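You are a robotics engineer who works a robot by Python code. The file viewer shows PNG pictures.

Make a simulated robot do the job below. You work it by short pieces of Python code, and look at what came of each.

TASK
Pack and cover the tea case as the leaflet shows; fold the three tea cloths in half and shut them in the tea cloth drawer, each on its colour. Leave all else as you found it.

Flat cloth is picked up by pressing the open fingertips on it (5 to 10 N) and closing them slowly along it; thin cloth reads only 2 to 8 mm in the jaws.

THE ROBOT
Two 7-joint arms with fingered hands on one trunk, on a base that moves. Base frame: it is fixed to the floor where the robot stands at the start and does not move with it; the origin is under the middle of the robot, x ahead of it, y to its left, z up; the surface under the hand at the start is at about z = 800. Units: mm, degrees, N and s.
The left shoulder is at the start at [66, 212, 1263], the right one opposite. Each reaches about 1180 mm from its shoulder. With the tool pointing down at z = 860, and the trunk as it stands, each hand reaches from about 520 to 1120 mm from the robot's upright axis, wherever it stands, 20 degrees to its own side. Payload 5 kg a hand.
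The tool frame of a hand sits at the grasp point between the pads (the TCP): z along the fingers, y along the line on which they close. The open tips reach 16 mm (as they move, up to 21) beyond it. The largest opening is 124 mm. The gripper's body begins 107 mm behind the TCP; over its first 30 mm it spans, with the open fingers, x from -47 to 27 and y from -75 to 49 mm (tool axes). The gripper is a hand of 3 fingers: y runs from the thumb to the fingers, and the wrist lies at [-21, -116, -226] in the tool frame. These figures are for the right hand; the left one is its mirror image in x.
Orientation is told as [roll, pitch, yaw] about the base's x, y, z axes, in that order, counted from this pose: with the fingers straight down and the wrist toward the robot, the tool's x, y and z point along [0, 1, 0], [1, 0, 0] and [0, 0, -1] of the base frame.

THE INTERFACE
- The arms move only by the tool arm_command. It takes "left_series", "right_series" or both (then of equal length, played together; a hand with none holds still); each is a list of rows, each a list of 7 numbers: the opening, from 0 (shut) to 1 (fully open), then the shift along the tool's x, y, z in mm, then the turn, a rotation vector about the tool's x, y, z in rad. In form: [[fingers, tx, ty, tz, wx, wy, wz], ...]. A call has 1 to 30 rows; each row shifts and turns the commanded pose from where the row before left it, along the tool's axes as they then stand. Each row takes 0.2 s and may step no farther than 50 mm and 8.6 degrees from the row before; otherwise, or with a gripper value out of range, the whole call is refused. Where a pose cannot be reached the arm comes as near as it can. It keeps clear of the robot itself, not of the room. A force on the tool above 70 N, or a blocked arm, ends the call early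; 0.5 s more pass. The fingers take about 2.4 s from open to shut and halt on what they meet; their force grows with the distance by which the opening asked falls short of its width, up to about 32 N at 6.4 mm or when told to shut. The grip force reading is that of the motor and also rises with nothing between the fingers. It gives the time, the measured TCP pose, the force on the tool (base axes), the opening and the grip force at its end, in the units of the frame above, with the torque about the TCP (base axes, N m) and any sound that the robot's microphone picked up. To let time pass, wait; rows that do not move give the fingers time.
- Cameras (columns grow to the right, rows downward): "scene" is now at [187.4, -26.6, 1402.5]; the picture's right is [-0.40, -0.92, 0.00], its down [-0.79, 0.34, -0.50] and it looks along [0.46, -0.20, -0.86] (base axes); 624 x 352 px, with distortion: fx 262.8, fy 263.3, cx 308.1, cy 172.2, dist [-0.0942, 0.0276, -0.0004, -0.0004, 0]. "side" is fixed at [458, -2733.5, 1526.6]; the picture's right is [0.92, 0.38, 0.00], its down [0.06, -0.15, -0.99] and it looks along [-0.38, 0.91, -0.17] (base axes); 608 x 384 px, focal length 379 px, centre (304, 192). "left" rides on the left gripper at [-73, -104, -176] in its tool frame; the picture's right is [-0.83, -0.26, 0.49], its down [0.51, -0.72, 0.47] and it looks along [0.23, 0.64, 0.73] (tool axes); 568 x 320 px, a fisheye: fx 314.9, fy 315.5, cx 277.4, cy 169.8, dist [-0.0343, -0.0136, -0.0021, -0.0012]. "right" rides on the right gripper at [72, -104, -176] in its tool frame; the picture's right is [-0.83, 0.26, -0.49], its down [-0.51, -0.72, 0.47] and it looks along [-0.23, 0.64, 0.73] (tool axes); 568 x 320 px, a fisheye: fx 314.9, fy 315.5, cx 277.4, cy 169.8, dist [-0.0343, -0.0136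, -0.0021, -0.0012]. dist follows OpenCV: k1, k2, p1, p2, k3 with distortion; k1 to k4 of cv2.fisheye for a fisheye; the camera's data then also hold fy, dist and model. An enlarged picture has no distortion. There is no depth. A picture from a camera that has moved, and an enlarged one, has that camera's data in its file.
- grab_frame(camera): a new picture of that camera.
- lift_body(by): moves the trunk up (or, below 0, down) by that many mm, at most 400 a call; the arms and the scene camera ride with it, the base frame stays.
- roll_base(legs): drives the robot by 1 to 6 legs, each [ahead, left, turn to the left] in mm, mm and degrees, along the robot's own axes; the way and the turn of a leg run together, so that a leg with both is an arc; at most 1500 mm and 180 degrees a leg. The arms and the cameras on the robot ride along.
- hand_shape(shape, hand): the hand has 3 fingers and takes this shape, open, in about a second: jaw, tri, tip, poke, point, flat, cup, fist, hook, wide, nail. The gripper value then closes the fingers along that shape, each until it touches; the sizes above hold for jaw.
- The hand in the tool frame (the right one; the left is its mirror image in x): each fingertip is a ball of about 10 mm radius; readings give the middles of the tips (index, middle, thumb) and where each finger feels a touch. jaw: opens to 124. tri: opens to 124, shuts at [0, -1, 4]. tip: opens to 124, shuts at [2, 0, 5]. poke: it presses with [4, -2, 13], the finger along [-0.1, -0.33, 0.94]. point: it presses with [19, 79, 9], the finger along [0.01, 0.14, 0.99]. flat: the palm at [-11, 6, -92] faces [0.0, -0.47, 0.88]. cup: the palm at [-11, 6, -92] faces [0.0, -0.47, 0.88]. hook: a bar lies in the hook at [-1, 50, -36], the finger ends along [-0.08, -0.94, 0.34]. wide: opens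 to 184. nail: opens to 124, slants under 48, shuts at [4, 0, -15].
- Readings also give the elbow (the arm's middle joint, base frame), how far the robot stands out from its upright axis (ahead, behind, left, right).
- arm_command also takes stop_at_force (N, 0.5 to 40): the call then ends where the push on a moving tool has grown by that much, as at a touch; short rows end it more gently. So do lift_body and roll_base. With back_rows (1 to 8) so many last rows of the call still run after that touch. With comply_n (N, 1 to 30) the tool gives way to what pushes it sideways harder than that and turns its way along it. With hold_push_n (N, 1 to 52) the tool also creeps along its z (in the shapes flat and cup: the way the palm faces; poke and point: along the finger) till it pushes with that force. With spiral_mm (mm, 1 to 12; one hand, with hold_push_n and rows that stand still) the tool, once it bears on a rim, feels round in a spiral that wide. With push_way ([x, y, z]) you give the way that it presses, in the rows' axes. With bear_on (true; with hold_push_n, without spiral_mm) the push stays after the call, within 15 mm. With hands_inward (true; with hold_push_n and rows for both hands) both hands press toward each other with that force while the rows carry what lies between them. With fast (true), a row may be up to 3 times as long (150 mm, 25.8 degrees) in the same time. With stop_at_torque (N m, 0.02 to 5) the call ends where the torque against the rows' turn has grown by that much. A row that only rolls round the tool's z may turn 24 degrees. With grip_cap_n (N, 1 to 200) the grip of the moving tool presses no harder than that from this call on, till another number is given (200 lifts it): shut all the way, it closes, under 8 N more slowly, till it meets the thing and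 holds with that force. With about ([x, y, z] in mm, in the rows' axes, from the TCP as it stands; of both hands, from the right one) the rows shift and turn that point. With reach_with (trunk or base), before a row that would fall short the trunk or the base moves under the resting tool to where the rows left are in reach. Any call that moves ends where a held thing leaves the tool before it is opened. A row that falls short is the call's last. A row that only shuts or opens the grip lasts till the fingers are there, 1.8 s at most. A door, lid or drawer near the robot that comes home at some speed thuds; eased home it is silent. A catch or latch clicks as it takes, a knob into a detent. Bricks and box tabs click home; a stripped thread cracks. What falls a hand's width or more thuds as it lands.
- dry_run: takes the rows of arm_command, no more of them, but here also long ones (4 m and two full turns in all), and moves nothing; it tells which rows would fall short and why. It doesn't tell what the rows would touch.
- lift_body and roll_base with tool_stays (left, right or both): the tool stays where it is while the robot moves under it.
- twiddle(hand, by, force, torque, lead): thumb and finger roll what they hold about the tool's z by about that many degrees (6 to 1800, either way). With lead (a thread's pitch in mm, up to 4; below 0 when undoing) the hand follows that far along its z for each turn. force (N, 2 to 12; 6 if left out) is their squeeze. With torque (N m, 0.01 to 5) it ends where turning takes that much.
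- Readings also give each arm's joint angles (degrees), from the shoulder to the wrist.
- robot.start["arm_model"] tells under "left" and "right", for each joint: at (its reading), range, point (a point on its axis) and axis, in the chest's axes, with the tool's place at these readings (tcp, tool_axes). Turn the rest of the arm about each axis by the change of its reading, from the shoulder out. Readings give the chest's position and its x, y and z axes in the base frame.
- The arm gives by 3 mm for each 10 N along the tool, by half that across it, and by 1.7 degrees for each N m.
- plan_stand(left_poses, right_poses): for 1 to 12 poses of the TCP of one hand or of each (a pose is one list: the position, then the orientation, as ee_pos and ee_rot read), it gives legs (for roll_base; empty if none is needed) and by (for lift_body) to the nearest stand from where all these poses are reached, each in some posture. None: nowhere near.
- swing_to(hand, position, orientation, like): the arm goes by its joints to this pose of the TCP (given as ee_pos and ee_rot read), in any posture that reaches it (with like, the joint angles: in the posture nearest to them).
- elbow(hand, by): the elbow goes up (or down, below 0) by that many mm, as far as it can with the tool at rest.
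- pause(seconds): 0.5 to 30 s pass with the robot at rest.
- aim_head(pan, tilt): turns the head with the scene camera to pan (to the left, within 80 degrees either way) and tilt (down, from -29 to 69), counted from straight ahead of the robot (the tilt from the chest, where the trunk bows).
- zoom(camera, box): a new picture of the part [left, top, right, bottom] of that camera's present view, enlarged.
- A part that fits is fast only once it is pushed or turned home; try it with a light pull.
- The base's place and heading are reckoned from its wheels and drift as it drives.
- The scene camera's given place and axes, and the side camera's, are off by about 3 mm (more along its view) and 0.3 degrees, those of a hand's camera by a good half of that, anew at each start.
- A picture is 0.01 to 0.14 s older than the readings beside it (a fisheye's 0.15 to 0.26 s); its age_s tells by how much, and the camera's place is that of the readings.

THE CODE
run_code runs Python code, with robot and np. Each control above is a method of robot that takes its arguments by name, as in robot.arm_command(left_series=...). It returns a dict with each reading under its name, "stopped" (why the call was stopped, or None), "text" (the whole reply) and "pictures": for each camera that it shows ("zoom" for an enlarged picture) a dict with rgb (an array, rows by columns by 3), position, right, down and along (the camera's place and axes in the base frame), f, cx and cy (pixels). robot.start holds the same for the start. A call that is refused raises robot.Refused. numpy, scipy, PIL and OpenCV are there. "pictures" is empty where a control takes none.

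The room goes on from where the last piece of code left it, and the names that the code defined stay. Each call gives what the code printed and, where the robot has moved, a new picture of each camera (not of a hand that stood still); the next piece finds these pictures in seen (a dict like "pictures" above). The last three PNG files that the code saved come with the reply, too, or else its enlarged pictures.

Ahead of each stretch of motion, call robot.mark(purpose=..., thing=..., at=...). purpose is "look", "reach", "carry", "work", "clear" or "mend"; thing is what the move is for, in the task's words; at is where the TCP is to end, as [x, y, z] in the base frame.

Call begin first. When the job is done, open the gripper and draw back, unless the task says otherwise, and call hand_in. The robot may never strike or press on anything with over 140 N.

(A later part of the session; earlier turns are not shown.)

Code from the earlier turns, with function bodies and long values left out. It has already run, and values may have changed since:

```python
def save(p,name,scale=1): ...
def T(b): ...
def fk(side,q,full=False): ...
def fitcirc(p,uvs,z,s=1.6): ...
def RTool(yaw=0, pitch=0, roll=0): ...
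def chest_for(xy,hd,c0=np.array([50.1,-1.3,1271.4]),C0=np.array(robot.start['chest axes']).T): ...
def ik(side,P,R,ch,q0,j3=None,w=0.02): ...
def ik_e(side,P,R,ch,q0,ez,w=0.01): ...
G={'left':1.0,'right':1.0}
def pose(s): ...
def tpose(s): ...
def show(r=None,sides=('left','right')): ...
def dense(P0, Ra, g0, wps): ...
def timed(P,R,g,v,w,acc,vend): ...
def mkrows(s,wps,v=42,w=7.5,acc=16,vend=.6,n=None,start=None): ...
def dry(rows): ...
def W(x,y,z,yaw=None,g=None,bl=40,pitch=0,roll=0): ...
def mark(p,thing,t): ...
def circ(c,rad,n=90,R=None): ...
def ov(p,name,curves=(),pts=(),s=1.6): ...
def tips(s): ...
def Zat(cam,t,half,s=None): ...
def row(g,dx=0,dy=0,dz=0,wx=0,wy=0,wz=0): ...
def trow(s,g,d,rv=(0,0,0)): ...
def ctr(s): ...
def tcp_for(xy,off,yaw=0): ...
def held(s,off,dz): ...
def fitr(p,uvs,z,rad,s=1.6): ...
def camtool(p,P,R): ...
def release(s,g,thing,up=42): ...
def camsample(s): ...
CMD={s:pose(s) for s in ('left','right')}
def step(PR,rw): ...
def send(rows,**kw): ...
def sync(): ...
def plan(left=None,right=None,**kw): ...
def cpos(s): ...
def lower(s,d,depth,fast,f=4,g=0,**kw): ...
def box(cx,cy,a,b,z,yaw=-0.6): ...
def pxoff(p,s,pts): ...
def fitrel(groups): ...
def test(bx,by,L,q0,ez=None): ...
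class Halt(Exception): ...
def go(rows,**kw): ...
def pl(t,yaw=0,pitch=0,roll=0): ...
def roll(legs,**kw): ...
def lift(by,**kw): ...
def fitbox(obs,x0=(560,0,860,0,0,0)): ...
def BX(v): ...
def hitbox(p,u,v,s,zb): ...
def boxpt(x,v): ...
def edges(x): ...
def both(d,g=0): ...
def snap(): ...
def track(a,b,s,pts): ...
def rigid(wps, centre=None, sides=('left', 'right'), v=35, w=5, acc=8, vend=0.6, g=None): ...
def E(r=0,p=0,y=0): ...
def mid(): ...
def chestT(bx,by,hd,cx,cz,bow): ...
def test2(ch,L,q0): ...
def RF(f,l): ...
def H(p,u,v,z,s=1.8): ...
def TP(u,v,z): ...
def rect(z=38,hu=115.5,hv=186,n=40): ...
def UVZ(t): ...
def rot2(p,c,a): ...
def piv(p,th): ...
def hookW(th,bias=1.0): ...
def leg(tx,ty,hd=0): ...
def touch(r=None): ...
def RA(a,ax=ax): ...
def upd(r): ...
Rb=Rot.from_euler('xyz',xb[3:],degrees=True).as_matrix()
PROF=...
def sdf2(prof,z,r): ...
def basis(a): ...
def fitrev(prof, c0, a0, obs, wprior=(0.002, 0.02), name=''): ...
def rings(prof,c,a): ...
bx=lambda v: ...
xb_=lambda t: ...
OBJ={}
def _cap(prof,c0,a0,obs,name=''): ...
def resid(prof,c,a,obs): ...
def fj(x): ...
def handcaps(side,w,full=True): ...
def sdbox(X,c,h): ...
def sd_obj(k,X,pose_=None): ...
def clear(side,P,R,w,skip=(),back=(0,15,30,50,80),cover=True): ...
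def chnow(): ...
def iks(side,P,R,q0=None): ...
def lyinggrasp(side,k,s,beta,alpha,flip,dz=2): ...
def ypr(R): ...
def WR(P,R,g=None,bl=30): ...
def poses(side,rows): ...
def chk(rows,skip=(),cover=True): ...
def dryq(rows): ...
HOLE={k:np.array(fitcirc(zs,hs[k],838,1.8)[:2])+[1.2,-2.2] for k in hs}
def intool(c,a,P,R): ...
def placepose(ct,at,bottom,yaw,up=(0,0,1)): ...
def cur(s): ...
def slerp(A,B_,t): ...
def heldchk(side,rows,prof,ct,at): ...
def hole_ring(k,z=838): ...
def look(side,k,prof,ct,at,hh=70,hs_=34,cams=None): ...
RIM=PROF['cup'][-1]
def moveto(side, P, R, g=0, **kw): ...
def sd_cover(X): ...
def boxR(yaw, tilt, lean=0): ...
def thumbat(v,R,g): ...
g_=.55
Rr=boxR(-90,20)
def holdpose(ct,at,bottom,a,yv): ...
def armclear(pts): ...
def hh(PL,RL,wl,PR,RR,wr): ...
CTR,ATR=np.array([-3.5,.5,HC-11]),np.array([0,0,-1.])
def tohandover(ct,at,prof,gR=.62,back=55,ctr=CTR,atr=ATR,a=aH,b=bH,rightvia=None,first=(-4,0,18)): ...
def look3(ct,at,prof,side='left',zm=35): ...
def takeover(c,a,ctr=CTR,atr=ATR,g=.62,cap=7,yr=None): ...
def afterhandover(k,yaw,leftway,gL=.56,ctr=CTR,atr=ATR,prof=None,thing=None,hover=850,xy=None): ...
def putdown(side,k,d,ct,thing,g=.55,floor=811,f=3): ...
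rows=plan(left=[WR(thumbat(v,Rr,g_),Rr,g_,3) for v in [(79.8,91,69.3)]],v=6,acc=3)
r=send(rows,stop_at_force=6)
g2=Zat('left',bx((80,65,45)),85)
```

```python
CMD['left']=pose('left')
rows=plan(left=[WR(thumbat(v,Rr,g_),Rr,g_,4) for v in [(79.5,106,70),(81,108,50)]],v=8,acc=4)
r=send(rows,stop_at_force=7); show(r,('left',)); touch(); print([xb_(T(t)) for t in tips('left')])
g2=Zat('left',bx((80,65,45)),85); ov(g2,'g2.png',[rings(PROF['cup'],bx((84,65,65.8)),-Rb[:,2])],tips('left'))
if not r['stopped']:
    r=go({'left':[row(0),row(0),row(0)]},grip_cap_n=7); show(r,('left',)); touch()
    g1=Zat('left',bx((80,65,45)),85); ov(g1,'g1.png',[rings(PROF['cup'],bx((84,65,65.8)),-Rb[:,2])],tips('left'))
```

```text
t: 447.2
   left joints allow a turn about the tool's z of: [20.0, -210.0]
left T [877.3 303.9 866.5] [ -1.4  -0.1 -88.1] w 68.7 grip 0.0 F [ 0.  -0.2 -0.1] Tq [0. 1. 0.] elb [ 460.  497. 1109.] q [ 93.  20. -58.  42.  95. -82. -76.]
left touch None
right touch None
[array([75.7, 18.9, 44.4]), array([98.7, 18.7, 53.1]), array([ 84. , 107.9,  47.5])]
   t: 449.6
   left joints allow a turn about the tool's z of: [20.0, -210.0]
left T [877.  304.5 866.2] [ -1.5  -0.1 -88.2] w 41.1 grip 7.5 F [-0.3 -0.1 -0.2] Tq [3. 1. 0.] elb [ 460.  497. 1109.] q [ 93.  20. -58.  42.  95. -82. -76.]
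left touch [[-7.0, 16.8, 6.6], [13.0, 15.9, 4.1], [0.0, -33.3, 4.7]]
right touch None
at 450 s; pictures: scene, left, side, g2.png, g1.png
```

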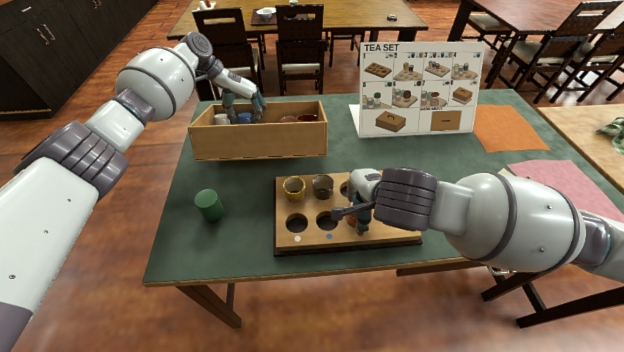

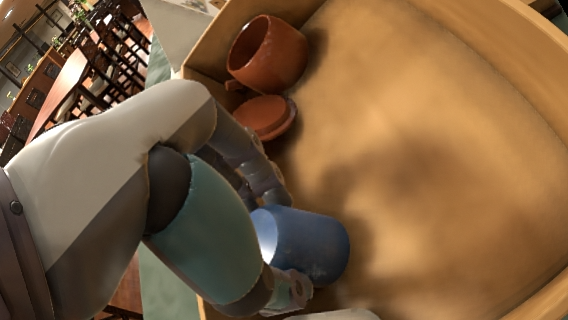

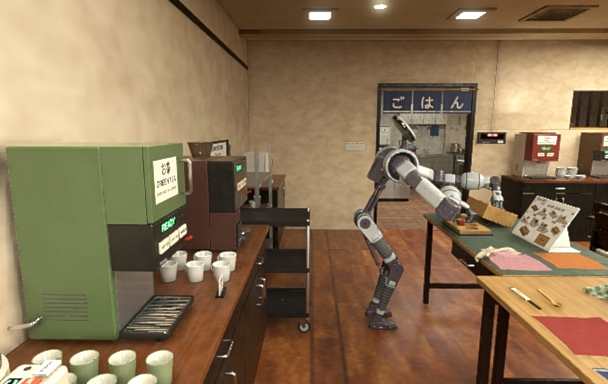

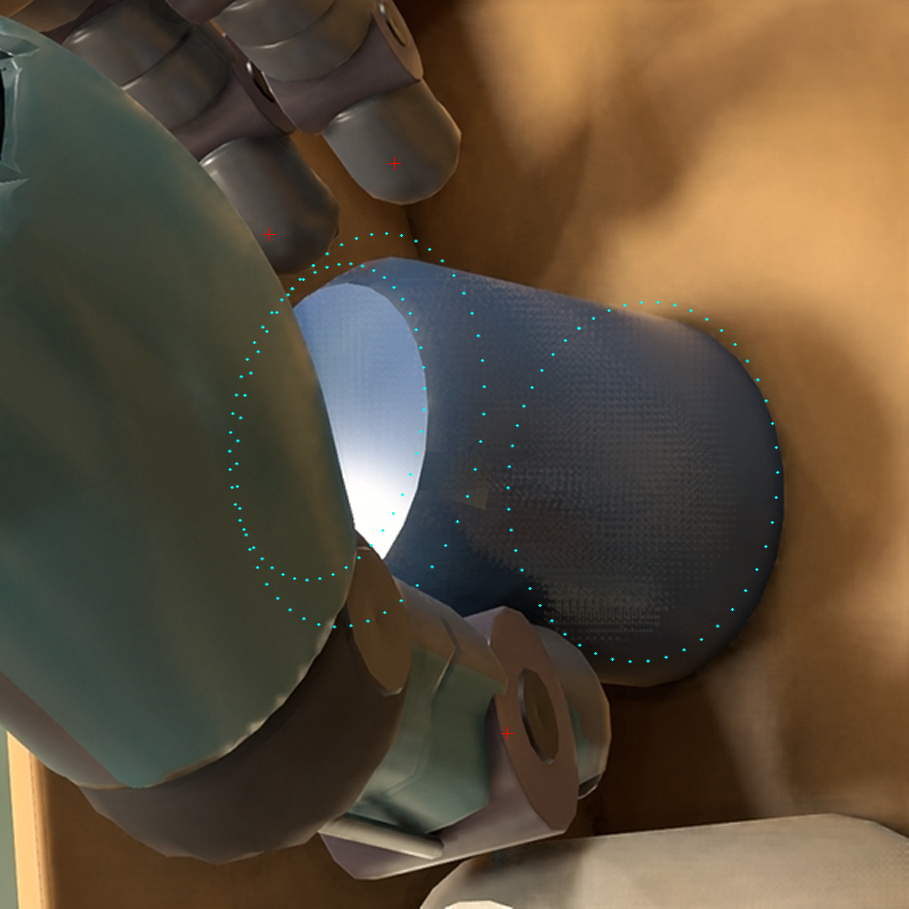

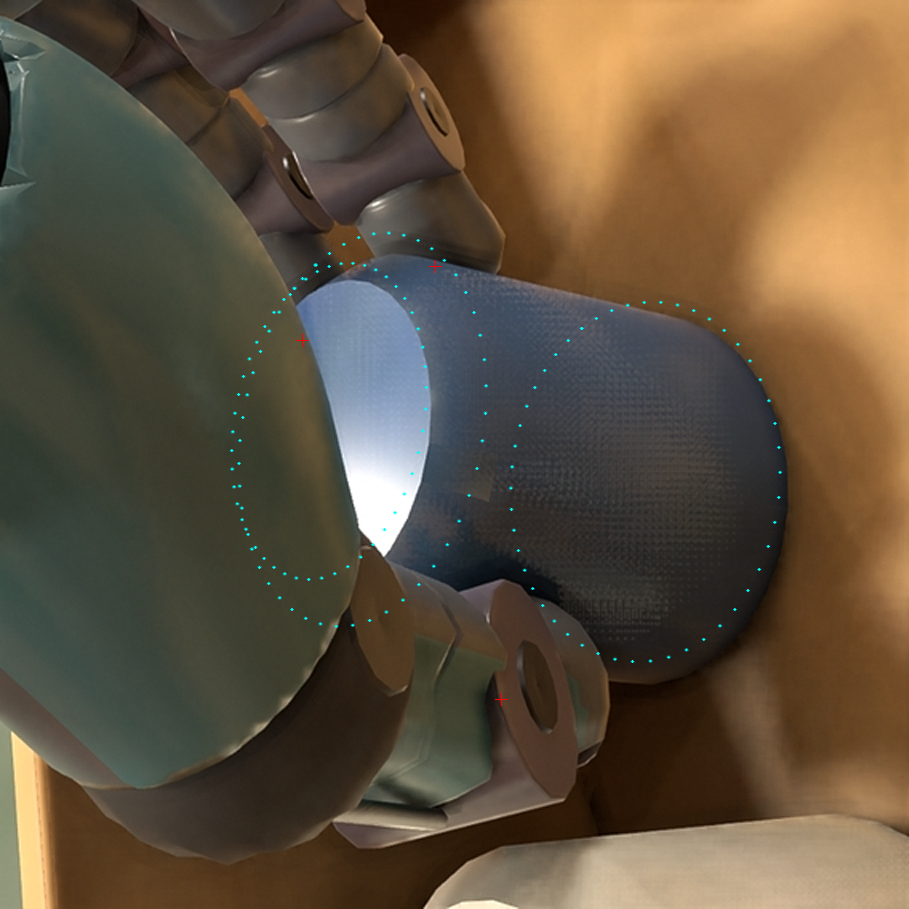

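```python
P,R=cur('left'); OBJ.pop('blue'); ctL,atL=intool(bx((83.5,68.3,65.8)),-Rb[:,2],P,R); print(ctL,atL*100)
Pr,Rr_=cur('right'); G['right']=.55
rows,PL=tohandover(ctL,atL,PROF['cup'],rightvia=[WR(Pr+[8,0,55],Rr_,.56,20)])
mark('carry','blue cup',PL)
r=go(rows); show(r); touch()
g1,g2,g3=look3(ctL,atL,PROF['cup'])
```

```text
[  6.5  -4.6 -12.7] [-33.4  -0.5  94.3]
left 26 rows; nearest {'cover': (0.6, 1), 'white': (18.4, 1)}
right 26 rows; nearest {'red': (6.8, 1)}
hand to hand 67 row 26
held {'cover': (-2.7, 1)}
{'left': 26, 'right': 26} ['every row is in reach']
   t: 455.3
   left joints allow a turn about the tool's z of: [360.0, -170.0]
   right joints allow a turn about the tool's z of: [130.0, -40.0]
left T [ 594.3  116.9 1004.1] [-88.7   4.9  -1.5] w 39.5 grip 6.9 F [ 0.3 -0.6 -0.7] Tq [ 6. -4.  1.] elb [188. 676. 955.] q [ 50.  46. -47. 121.  62. -13.  80.]
right T [ 592.8   28.3 1034.9] [ 66.7  38.4 -14.7] w 75.1 grip 0.1 F [ 0.5 -0.5 -0.1] Tq [-2. -3.  1.] elb [ 203. -499. 1081.] q [ 54.  65. -33. 130.  72. -50. 112.]
left touch [[-7.1, 16.3, 6.1], [12.2, 15.7, 3.9], [1.0, -33.3, 3.8]]
right touch None
at 455 s; pictures: scene, right, left, side, g1.png, g2.png, g3.png
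```

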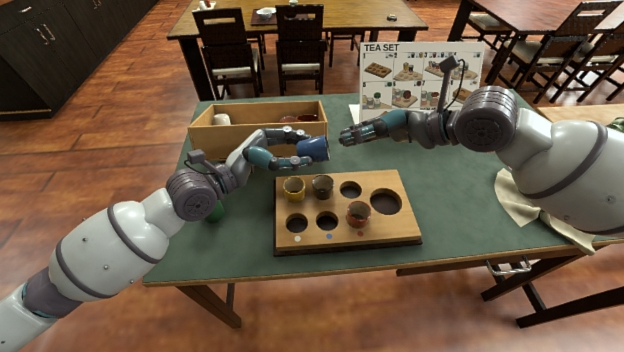

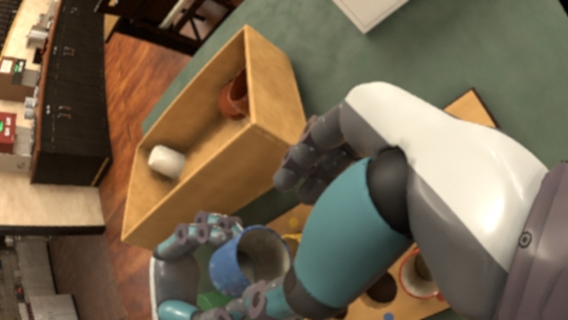

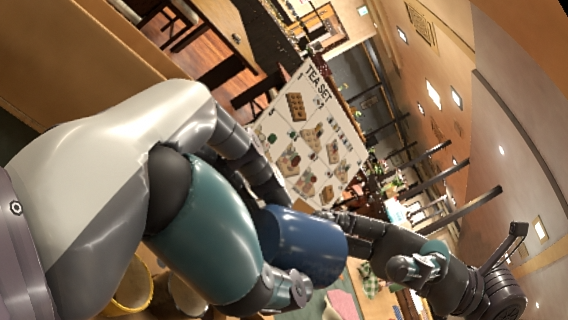

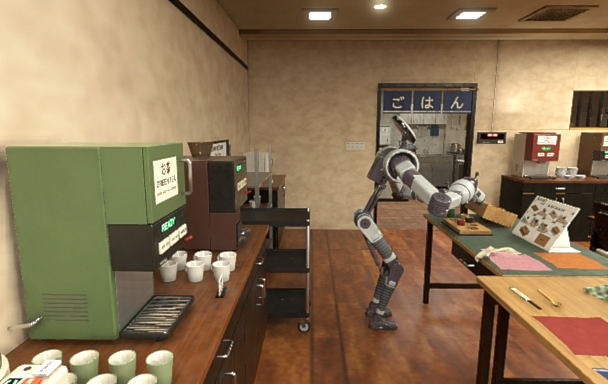

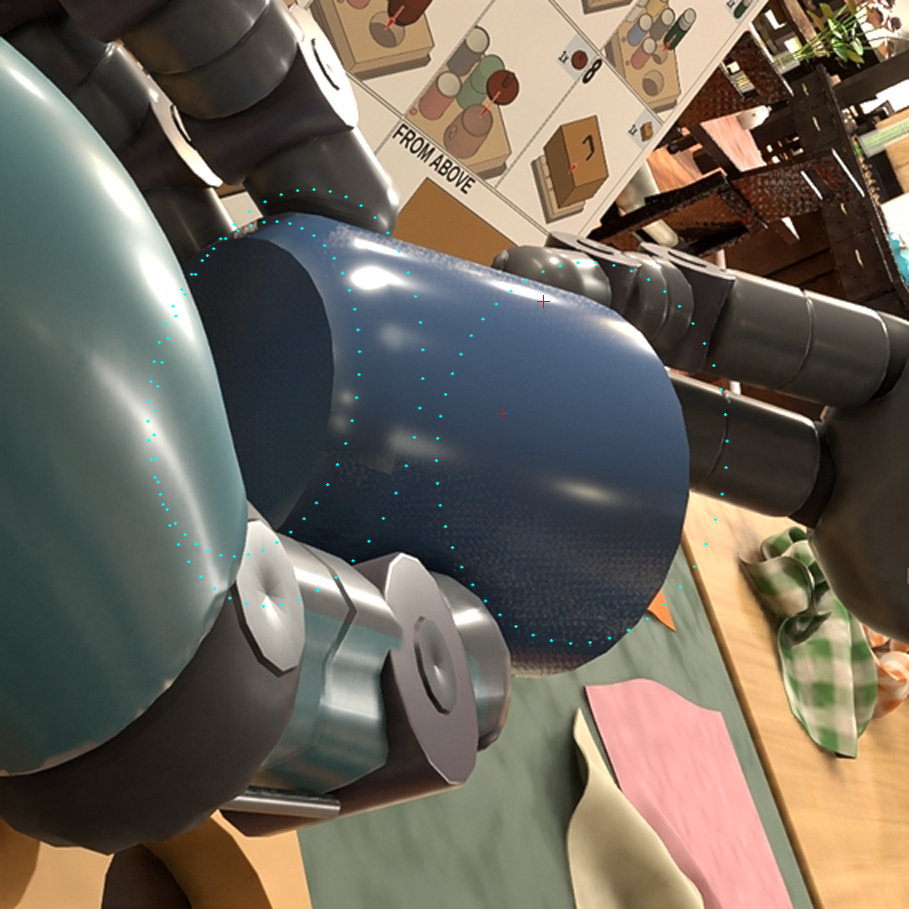

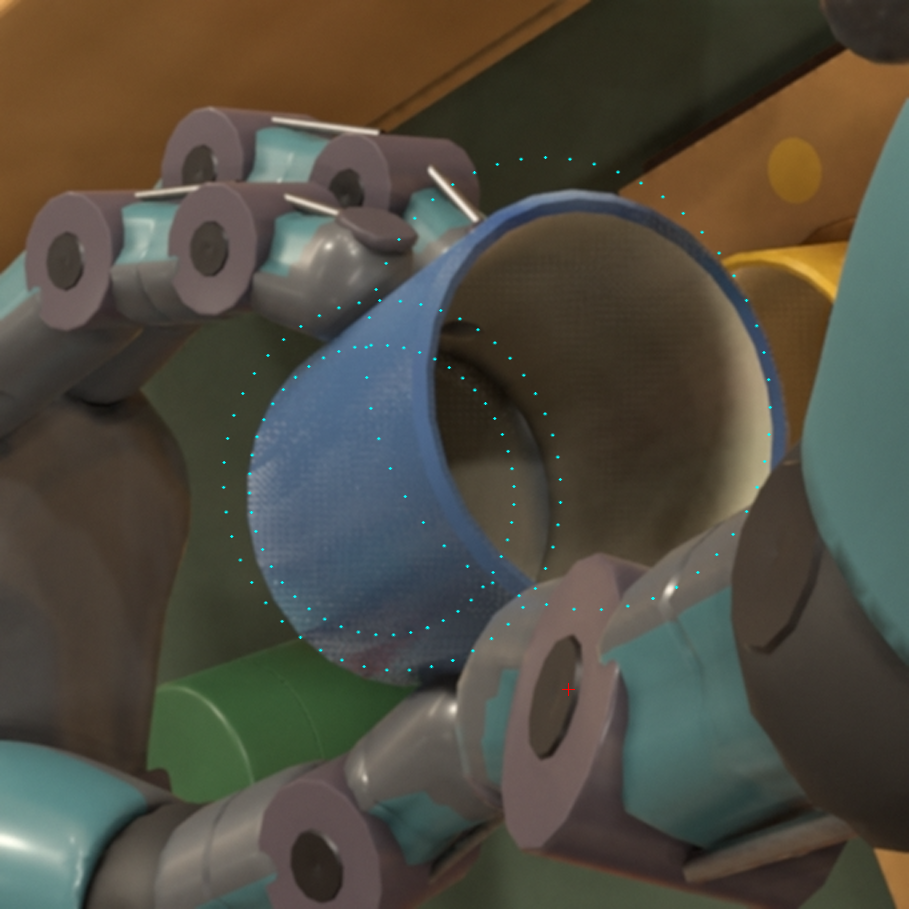

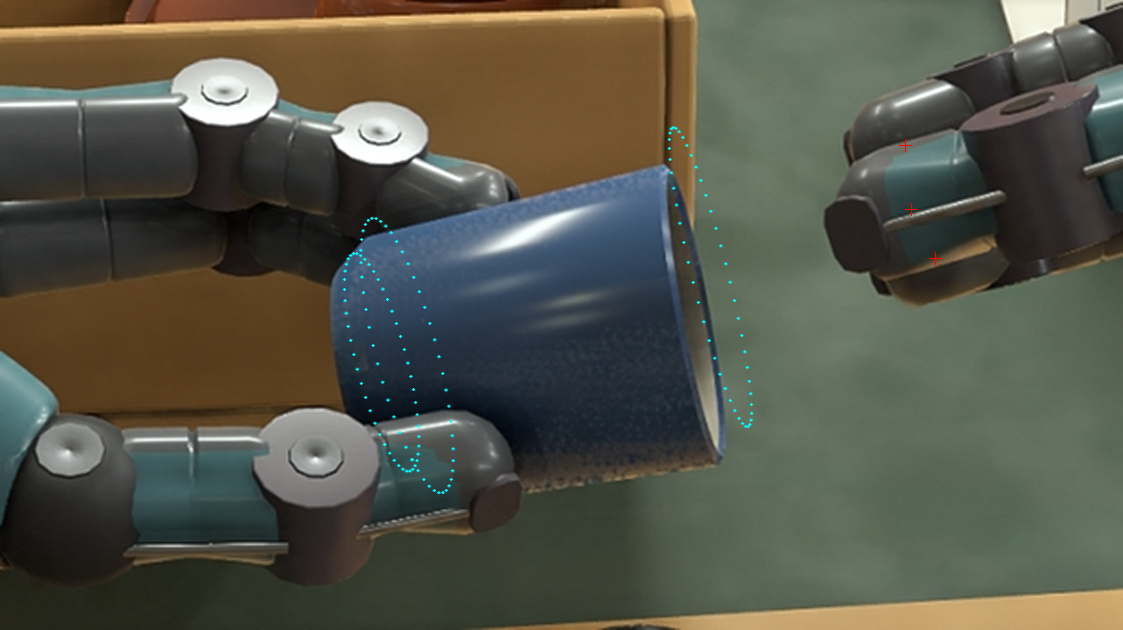

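```python
oL=[(g1,1.6,[(195,268),(250,239),(305,268),(332,350),(326,440),(290,515)],PROF['cup'][0]),(g1,1.6,[(320,216),(450,255),(570,293),(640,335),(682,410),(687,500),(660,590),(605,655),(540,676)])]
oR=[(g2,1.6,[(413,380),(435,285),(490,217),(570,190),(660,210),(735,280),(783,390),(430,480),(480,560),(515,590)],RIM),(g2,1.6,[(400,287),(320,345),(265,415),(247,500),(275,600),(350,670)])]
P,R=cur('left'); c0,a0=P+R@ctL,R@atL; print(c0,a0*100)
c,a=fitrev(PROF['cup'],c0,a0,oL+oR,name='both')
mark('reach','blue cup',c+a*53)
r=takeover(c,a)
```

```text
[589.5 129.9 998.3] [ -0.4 -95.   31.2]
both bottom [587.0, 132.9, 994.9] axis [-0.026, -0.966, 0.259] rms 0.51 max 1.0
approach [-7.5 -0.2 58.2] hh 11.9
{'right': 9} ['every row is in reach']
   t: 458.4
   right joints allow a turn about the tool's z of: [130.0, -360.0]
left T [ 594.2  116.9 1004.2] [-88.7   4.9  -1.5] w 39.5 grip 7.0 F [ 0.8 -1.2 -1.5] Tq [-2. -3.  2.] elb [188. 676. 955.] q [ 50.  46. -47. 121.  62. -13.  80.]
right T [ 587.8   80.7 1011.1] [ 70.6  39.  -13.9] w 73.7 grip 0.2 F [-0.4  0.3  0. ] Tq [-3. -1. -5.] elb [ 227. -464. 1030.] q [ 52.  58. -36. 131.  61. -50. 120.]
left touch [[-6.9, 16.5, 6.1], [12.4, 16.3, 4.0], [1.0, -32.9, 3.8]]
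right touch None
left to go [ 0.4 -0.8  1. ]
   t: 460.4
   right joints allow a turn about the tool's z of: [130.0, -360.0]
left T [ 594.2  116.8 1004.2] [-88.7   4.9  -1.6] w 39.5 grip 7.2 F [ 0.4 -1.9 -0.9] Tq [ 0. -5.  2.] elb [188. 676. 955.] q [ 50.  46. -47. 121.  62. -13.  80.]
right T [ 587.8   81.1 1011. ] [ 70.7  39.  -13.8] w 48.8 grip 7.1 F [0.5 0.9 0.4] Tq [-1.  1. -3.] elb [ 227. -464. 1030.] q [ 52.  58. -36. 131.  61. -50. 120.]
left touch [[-7.2, 15.9, 5.8], [11.9, 16.1, 4.3], [1.8, -33.0, 5.0]]
right touch [[6.8, 24.7, 4.1], [-12.0, 25.0, 4.1], [-1.8, -28.2, 3.4]]
at 460 s; pictures: scene, right, side
```

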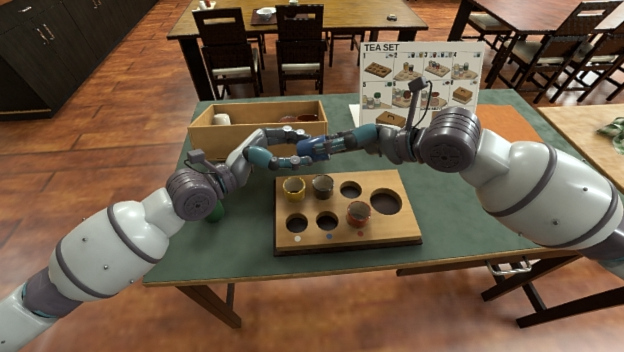

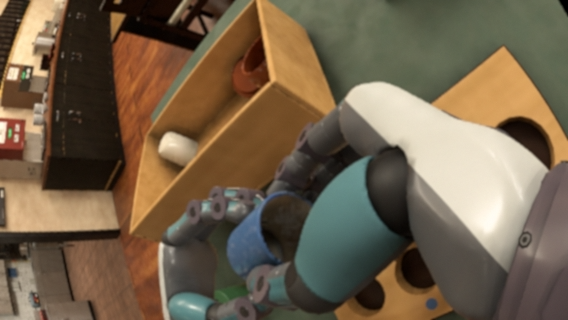

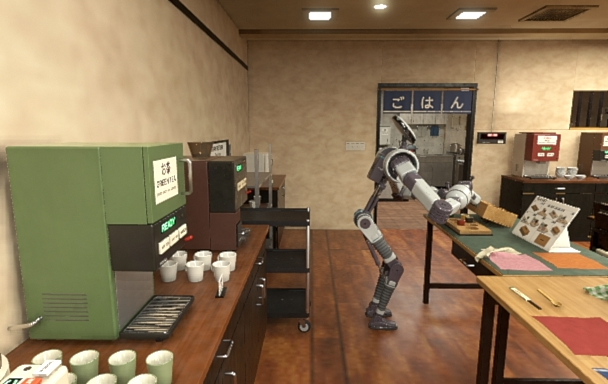

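```python
for k in ('blue','white'):
    for yaw in (-35,-25,-12,0,12,25):
        P,R=placepose(CTR,ATR,(*HOLE[k],814),yaw); q,e,pts=iks('right',P,R,[64,56,-63,140,24,-90,75]); P2,_=placepose(CTR,ATR,(*HOLE[k],880),yaw); q2,e2,_=iks('right',P2,R,q)
        print(k,yaw,clear('right',P,R,56,back=(0,)),clear('right',P,R,67,back=(0,)),round(e),q.round(0),round(e2),q2[3].round())
Rw=boxR(-90,20,8); print(ypr(Rw))
for v in [(79,157,90),(79,157,76),(75,112,76)]:
    P=thumbat(v,Rw,g_); q,e,pts=iks('left',P,Rw,[90,10,-35,40,74,-97,-72]); print(v,P.round(0),clear('left',P,Rw,g_*124,back=(0,)),round(e),q.round(0),[xb_(P+Rw@t) for t in ((-8.5,44.5,5),(16,44.5,5))])
```

```text
blue -35 {'black': 10.7, 'red': 9.6} {'black': 8.7, 'red': 10.1} 0 [  93.   37.  -94.  133.   38. -115.  128.] 0 136.0
blue -25 {'black': 5.5, 'red': 17.2} {'black': 2.6, 'red': 17.8} 0 [  80.   39.  -80.  135.   26. -115.  108.] 0 138.0
blue -12 {'black': 2.7} {'black': -1.0} 0 [  66.   40.  -66.  137.   17. -109.   86.] 0 140.0
blue 0 {'black': -1.3} {'black': -5.4} 0 [ 67.  44. -66. 138.  20. -99.  77.] 0 141.0
blue 12 {'black': -5.9} {'black': -7.5} 0 [ 68.  48. -66. 139.  24. -89.  68.] 0 142.0
blue 25 {'black': -4.4} {'yellow': 24.1, 'black': -7.2} 0 [ 69.  51. -67. 138.  30. -78.  56.] 0 141.0
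white -35 {'yellow': 10.3, 'black': 19.7} {'yellow': 8.2, 'black': 15.3} 0 [  99.   26.  -99.  128.   45. -115.  137.] 0 130.0
white -25 {'yellow': 5.6, 'black': 18.1} {'yellow': 2.4, 'black': 13.9} 0 [  91.   29.  -92.  130.   34. -115.  121.] 0 133.0
white -12 {'yellow': 3.4, 'black': 21.4} {'yellow': -0.5, 'black': 18.0} 0 [  69.   29.  -70.  133.   16. -115.   88.] 0 136.0
white 0 {'yellow': -1.6} {'yellow': -5.8} 0 [  69.   33.  -70.  134.   17. -106.   79.] 0 137.0
white 12 {'yellow': -5.4} {'yellow': -7.5} 0 [ 70.  37. -70. 135.  21. -96.  70.] 0 138.0
white 25 {'yellow': -2.9} {'yellow': -6.1} 0 [ 71.  40. -70. 135.  27. -86.  59.] 0 138.0
[ -1.   8. -89.]
(79, 157, 90) [887. 354. 900.] {'cover': -2.5, 'white': 14.2} 0 [ 92.  16. -37.  41.  69. -94. -78.] [array([75.9, 69. , 73.6]), array([99., 69., 82.])]
(79, 157, 76) [882. 353. 887.] {'cover': -2.5, 'white': 0.2} 0 [ 90.  16. -37.  42.  69. -93. -77.] [array([75.9, 69. , 59.6]), array([99., 69., 68.])]
(75, 112, 76) [879. 308. 888.] {'cover': 1.5, 'white': 9.3} 0 [ 90.  14. -38.  45.  68. -93. -74.] [array([71.9, 24. , 59.6]), array([95., 24., 68.])]
at 460 s; pictures: none, as the robot has not moved
```

```python
Rw=boxR(-96,20,8); Pp=thumbat((78,156,92),Rw,g_); print(clear('left',Pp,Rw,68,back=(0,)))
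rows,Ph=afterhandover('blue',-25,lambda PL,RL:[WR((660,280,1070),slerp(RL,Rw,.45),.55,70),WR(Pp+[-30,-10,115],Rw,.55,60),WR(Pp,Rw,.55)],gL=.58)
```

```text
{'cover': 7.3, 'white': 16.2}
   t: 462.2
   left joints allow a turn about the tool's z of: [360.0, -170.0]
left T [ 594.2  116.9 1004.3] [-88.7   4.9  -1.5] w 75.0 grip 0.0 F [ 0.4 -0.1 -0.7] Tq [-2. -2. -1.] elb [188. 676. 955.] q [ 50.  46. -47. 121.  62. -13.  80.]
right T [ 587.8   80.9 1010.9] [ 70.6  38.9 -13.9] w 48.7 grip 7.0 F [-0.3  0.2 -0.3] Tq [-5.  1. -2.] elb [ 227. -464. 1030.] q [ 52.  58. -36. 131.  61. -50. 120.]
left touch None
right touch [[6.9, 24.9, 4.7], [-11.8, 25.3, 4.1], [-2.3, -28.1, 3.7]]
left 28 rows; nearest {'cover': (7.3, 28), 'white': (16.3, 28)}
right 28 rows; nearest {'black': (23.5, 28), 'red': (24.6, 28)}
hand to hand 33 row 1
held {'red': (21.1, 25)}
{'left': 28, 'right': 28} ['every row is in reach']
at 462 s; pictures: scene, left, side
```

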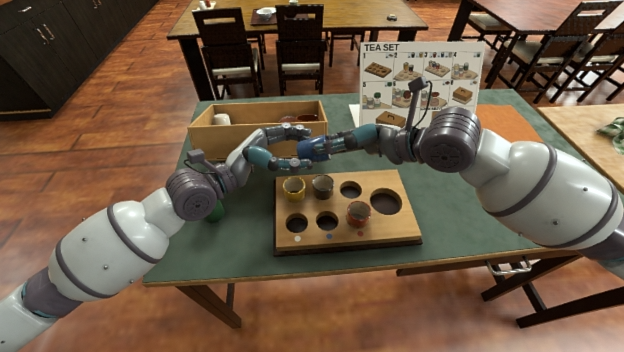

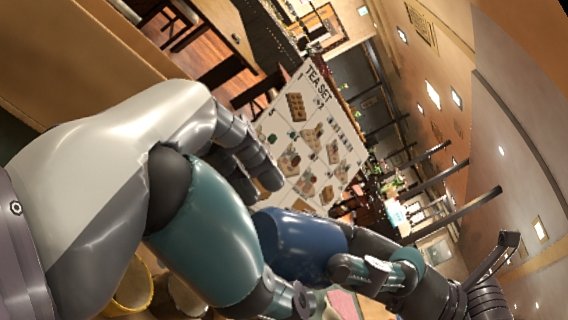

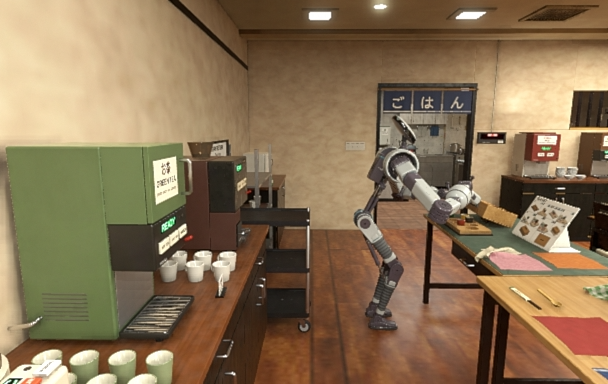

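```python
mark('carry','blue cup',Ph-[0,0,38])
r=go(rows); show(r); touch()
g1,g2=look('right','blue',PROF['cup'],CTR,ATR,85,26)
g3=Zat('left',bx((80,140,55)),80); ov(g3,'g3.png',[rings(PROF['cup'],*OBJ[k]) for k in ('white',)],tips('left'))
```

```text
t: 468.6
   left joints allow a turn about the tool's z of: [10.0, -220.0]
   right joints allow a turn about the tool's z of: [40.0, -290.0]
left T [880.6 352.7 901.1] [ -2.1   7.9 -94.3] w 69.2 grip 0.1 F [ 0.3 -0.2 -0.3] Tq [ 1. -3. -1.] elb [ 475.  489. 1140.] q [ 98.  19. -58.  38.  88. -90. -82.]
right T [508.1  74.9 904.6] [ -0.1   0.2 -25.2] w 47.8 grip 7.2 F [-0.9 -0.1 -0.6] Tq [-0. -1. -1.] elb [ 452. -334. 1167.] q [ 102.   39.  -98.  137.   41. -108.  123.]
left touch None
right touch [[7.5, 25.0, 4.1], [-12.9, 25.1, 5.7], [-1.5, -28.5, 2.7]]
at 469 s; pictures: scene, right, left, side, g1.png, g2.png, g3.png
```

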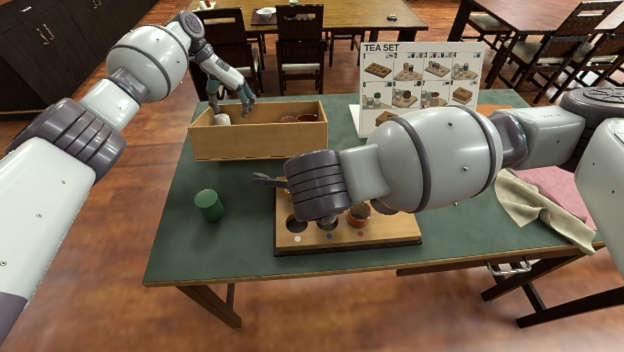

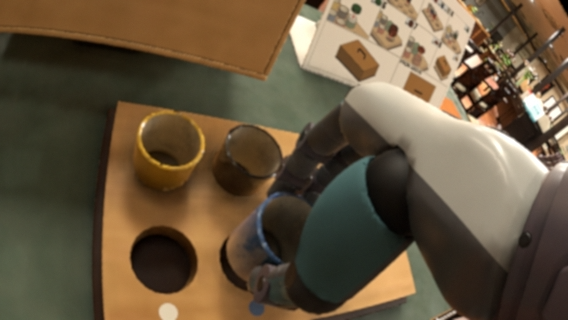

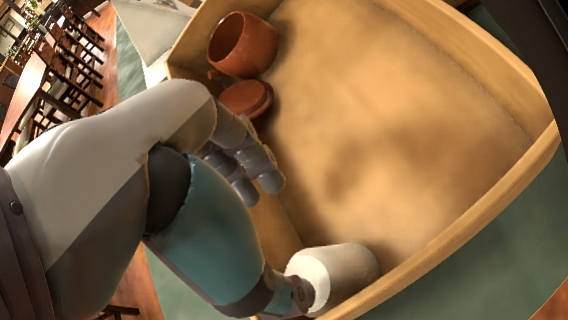

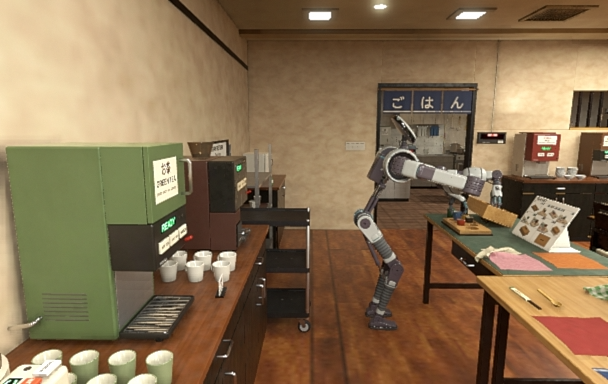

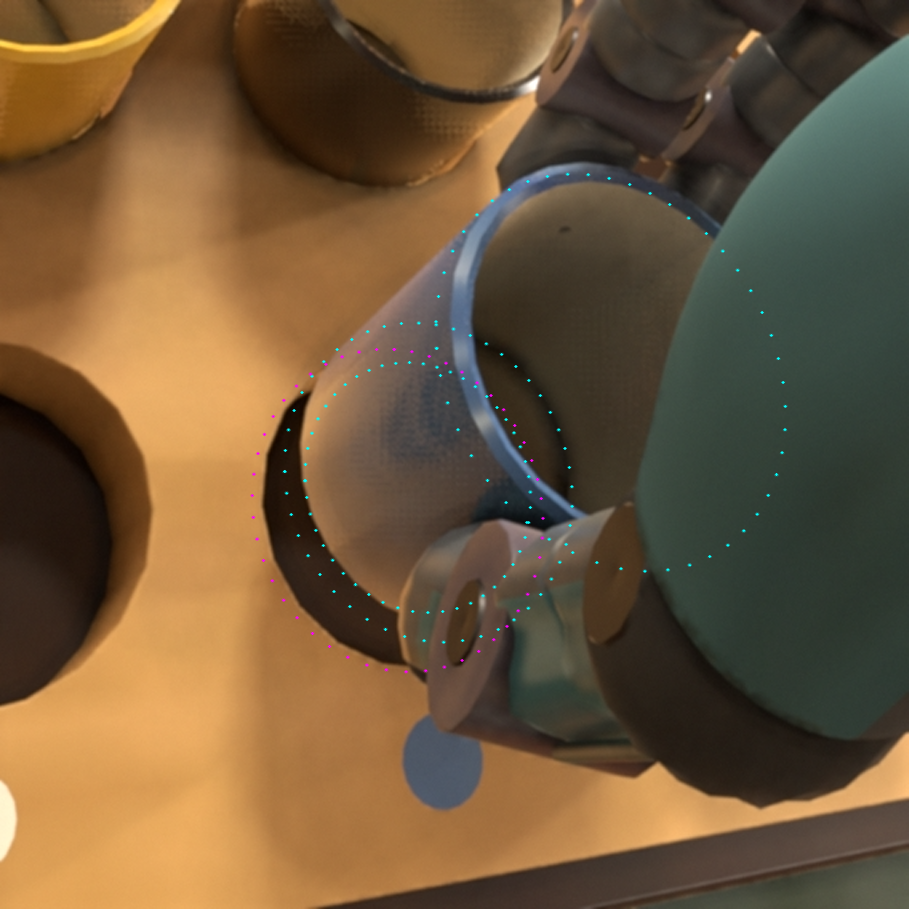

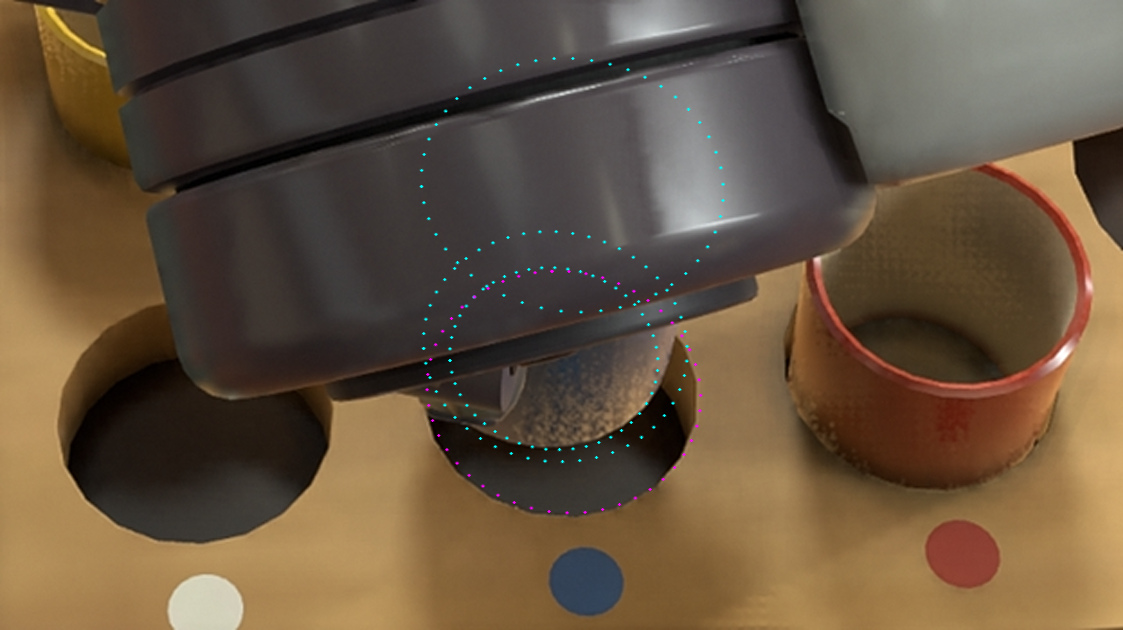

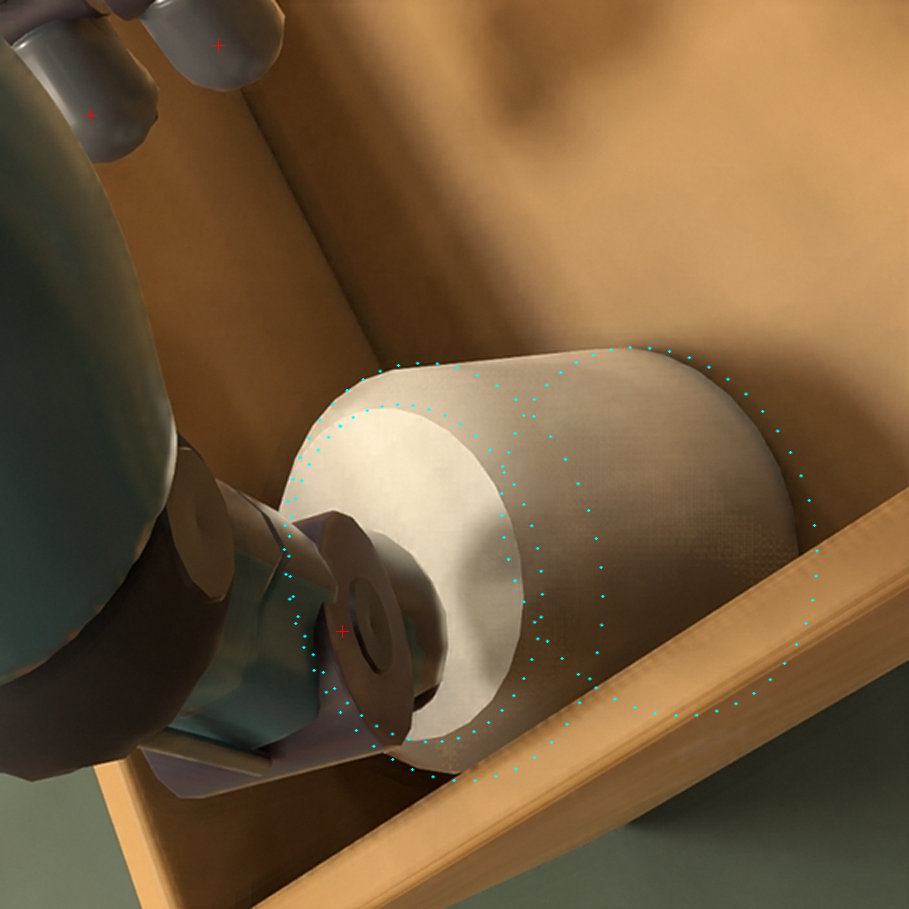

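```python
putdown('right','blue',(-.7,-1.8),CTR,'blue cup',g=.52)
print(xb_(T(tips('left')[2])))
mark('work','white cup',thumbat((78,112,76),Rw,g_))
tb=xb_(T(tips('left')[2])); d0=np.array([82,156,0])-tb*[1,1,0]
r=send({'left':[trow('left',.55,Rb@[d0[0],d0[1],-6]),trow('left',.55,Rb@[0,0,-4])]+[trow('left',.55,Rb@[0,0,-2])]*6},stop_at_force=2); show(r,('left',)); touch(); print(xb_(T(tips('left')[2])))
assert r['stopped']
P,R=cur('left')
r=send({'left':[row(.55)]+[trow('left',.55,Rb@[-.45,-d_,0]) for d_ in (3,5,6,6,6,6,6,5,3)]},hold_push_n=2.8,push_way=[float(x) for x in R.T@-Rb[:,2]]); show(r,('left',)); touch(); print(xb_(T(tips('left')[2])))
g3=Zat('left',bx((80,105,55)),80); ov(g3,'g3.png',[rings(PROF['cup'],bx((82,104,65.8)),-Rb[:,2])],tips('left'))
```

```text
STOPPED stopped in row 17 (right hand): the force on the tool changed by as much as was asked; the commanded pose now lies on the row's line, as far along as the tool got
   t: 472.6
   right joints allow a turn about the tool's z of: [40.0, -100.0]
   stopped in row 17 (right hand): the force on the tool changed by as much as was asked; the commanded pose now lies on the row's line, as far along as the tool got
right T [506.6  71.6 864.3] [  0.    0.2 -25.2] w 45.1 grip 7.2 F [0.5 0.2 0.2] Tq [-0. -1.  4.] elb [ 452. -332. 1165.] q [ 102.   38. -104.  135.   38. -105.  126.]
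bottom [505.4  68.3 810.8]
   t: 474.0
   right joints allow a turn about the tool's z of: [40.0, -100.0]
right T [506.7  71.6 864.3] [  0.    0.2 -25.2] w 63.9 grip 0.1 F [ 0.1 -0.8  0.4] Tq [1. 2. 3.] elb [ 452. -332. 1165.] q [ 102.   38. -104.  135.   38. -105.  126.]
left touch None
right touch None
[ 76.7 158.   88.5]
STOPPED stopped in row 4 (left hand): the force on the tool changed by as much as was asked; the commanded pose now lies on the row's line, as far along as the tool got
   t: 475.5
   left joints allow a turn about the tool's z of: [10.0, -220.0]
   stopped in row 4 (left hand): the force on the tool changed by as much as was asked; the commanded pose now lies on the row's line, as far along as the tool got
left T [881.9 351.6 889.1] [ -2.1   8.  -94.4] w 68.9 grip 0.1 F [-0.5  0.3  1.1] Tq [2. 2. 1.] elb [ 476.  483. 1137.] q [ 97.  18. -58.  37.  88. -90. -83.]
left touch [None, None, [-5.0, -51.1, 16.0]]
right touch None
[ 82.5 156.   78.3]
   t: 478.1
   left joints allow a turn about the tool's z of: [10.0, -210.0]
left T [877.3 306.6 890.9] [ -1.9   8.3 -94.5] w 67.9 grip 0.2 F [ 2.4 -0.6  3.8] Tq [18. -5. -7.] elb [ 480.  471. 1130.] q [ 97.  17. -57.  40.  86. -89. -78.]
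left touch [None, None, [-5.0, -48.4, 16.2]]
right touch None
[ 76.  108.6  78.7]
at 478 s; pictures: scene, right, left, side, g3.png
```

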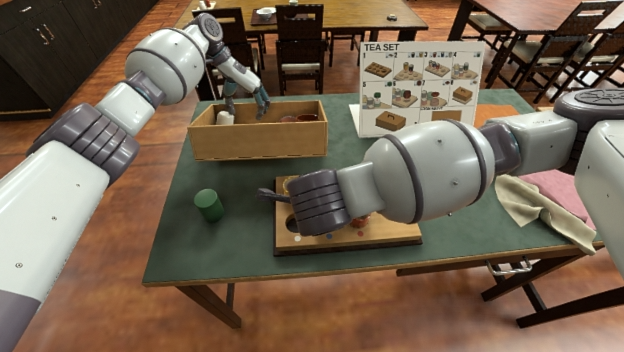

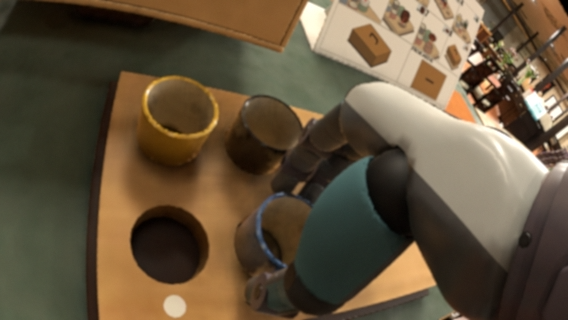

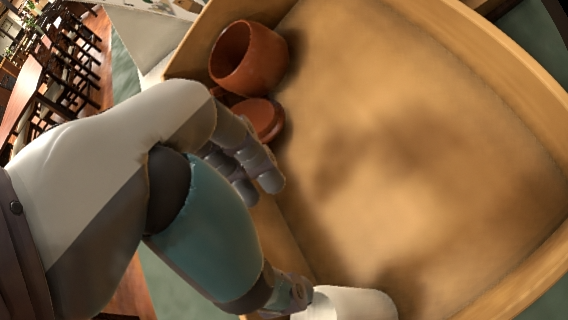

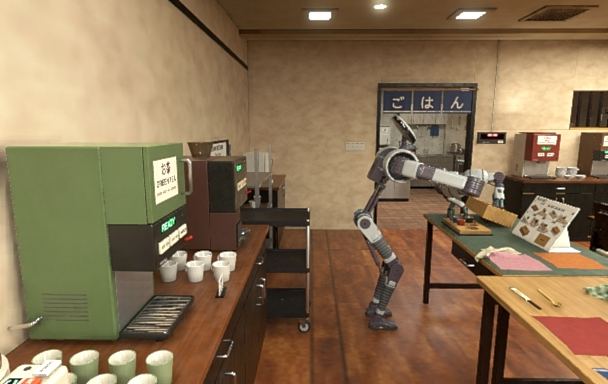

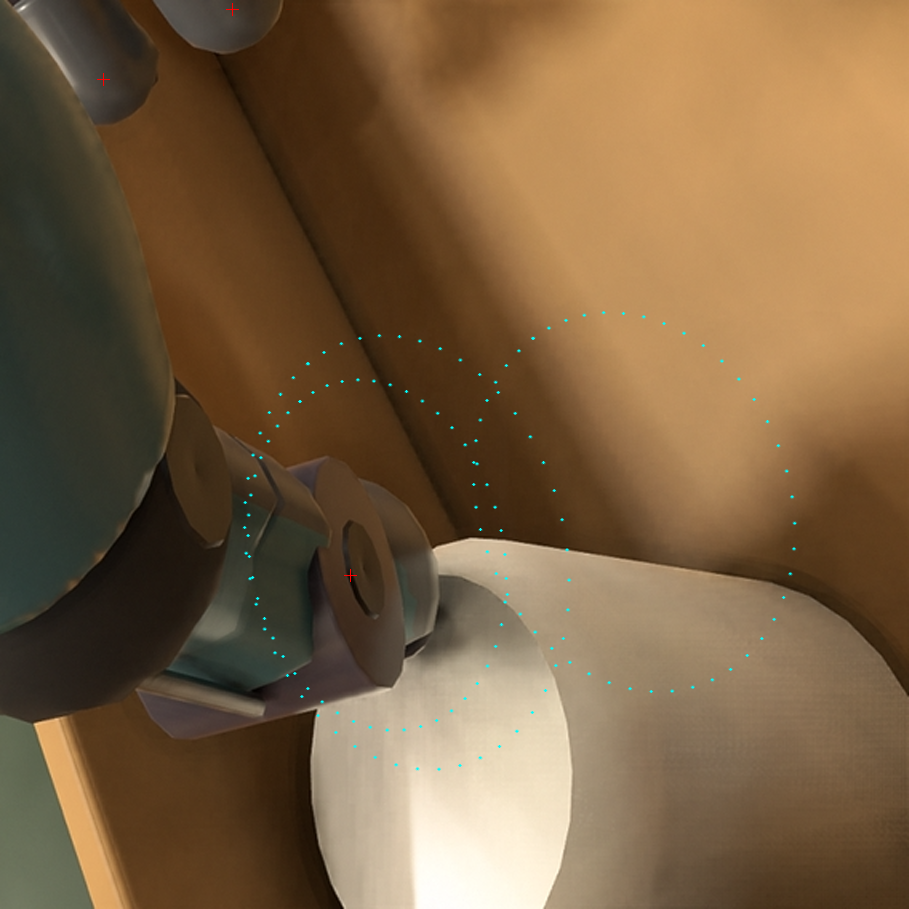

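```python
CMD['left']=pose('left'); G['left']=.55; Rw2=boxR(-93,20,22); mark('mend','white cup',thumbat((79,160,88),Rw2,g_))
print(clear('left',thumbat((79,160,88),Rw2,g_),Rw2,68,back=(0,),skip=('white',)))
r=go(plan(left=[WR(thumbat((76,110,90),Rw,g_),Rw,g_,6),WR(thumbat((79,158,89),Rw2,g_),Rw2,g_)],v=14,acc=4)); show(r,('left',)); touch(); print(xb_(T(tips('left')[2])))
g3=Zat('left',bx((80,130,50)),80); ov(g3,'g3.png',[rings(PROF['cup'],bx((83,133,65.8)),-Rb[:,2])],tips('left'))
```

```text
{'cover': -5.3}
   t: 480.0
   left joints allow a turn about the tool's z of: [10.0, -170.0]
left T [885.3 354.8 887.2] [ -2.4  21.5 -92. ] w 68.1 grip 0.0 F [-0.1  0.   0.1] Tq [1. 1. 0.] elb [ 485.  472. 1144.] q [ 99.  17. -63.  40.  78. -89. -74.]
left touch None
right touch None
[ 80.8 156.1  88.3]
at 480 s; pictures: scene, left, side, g3.png
```

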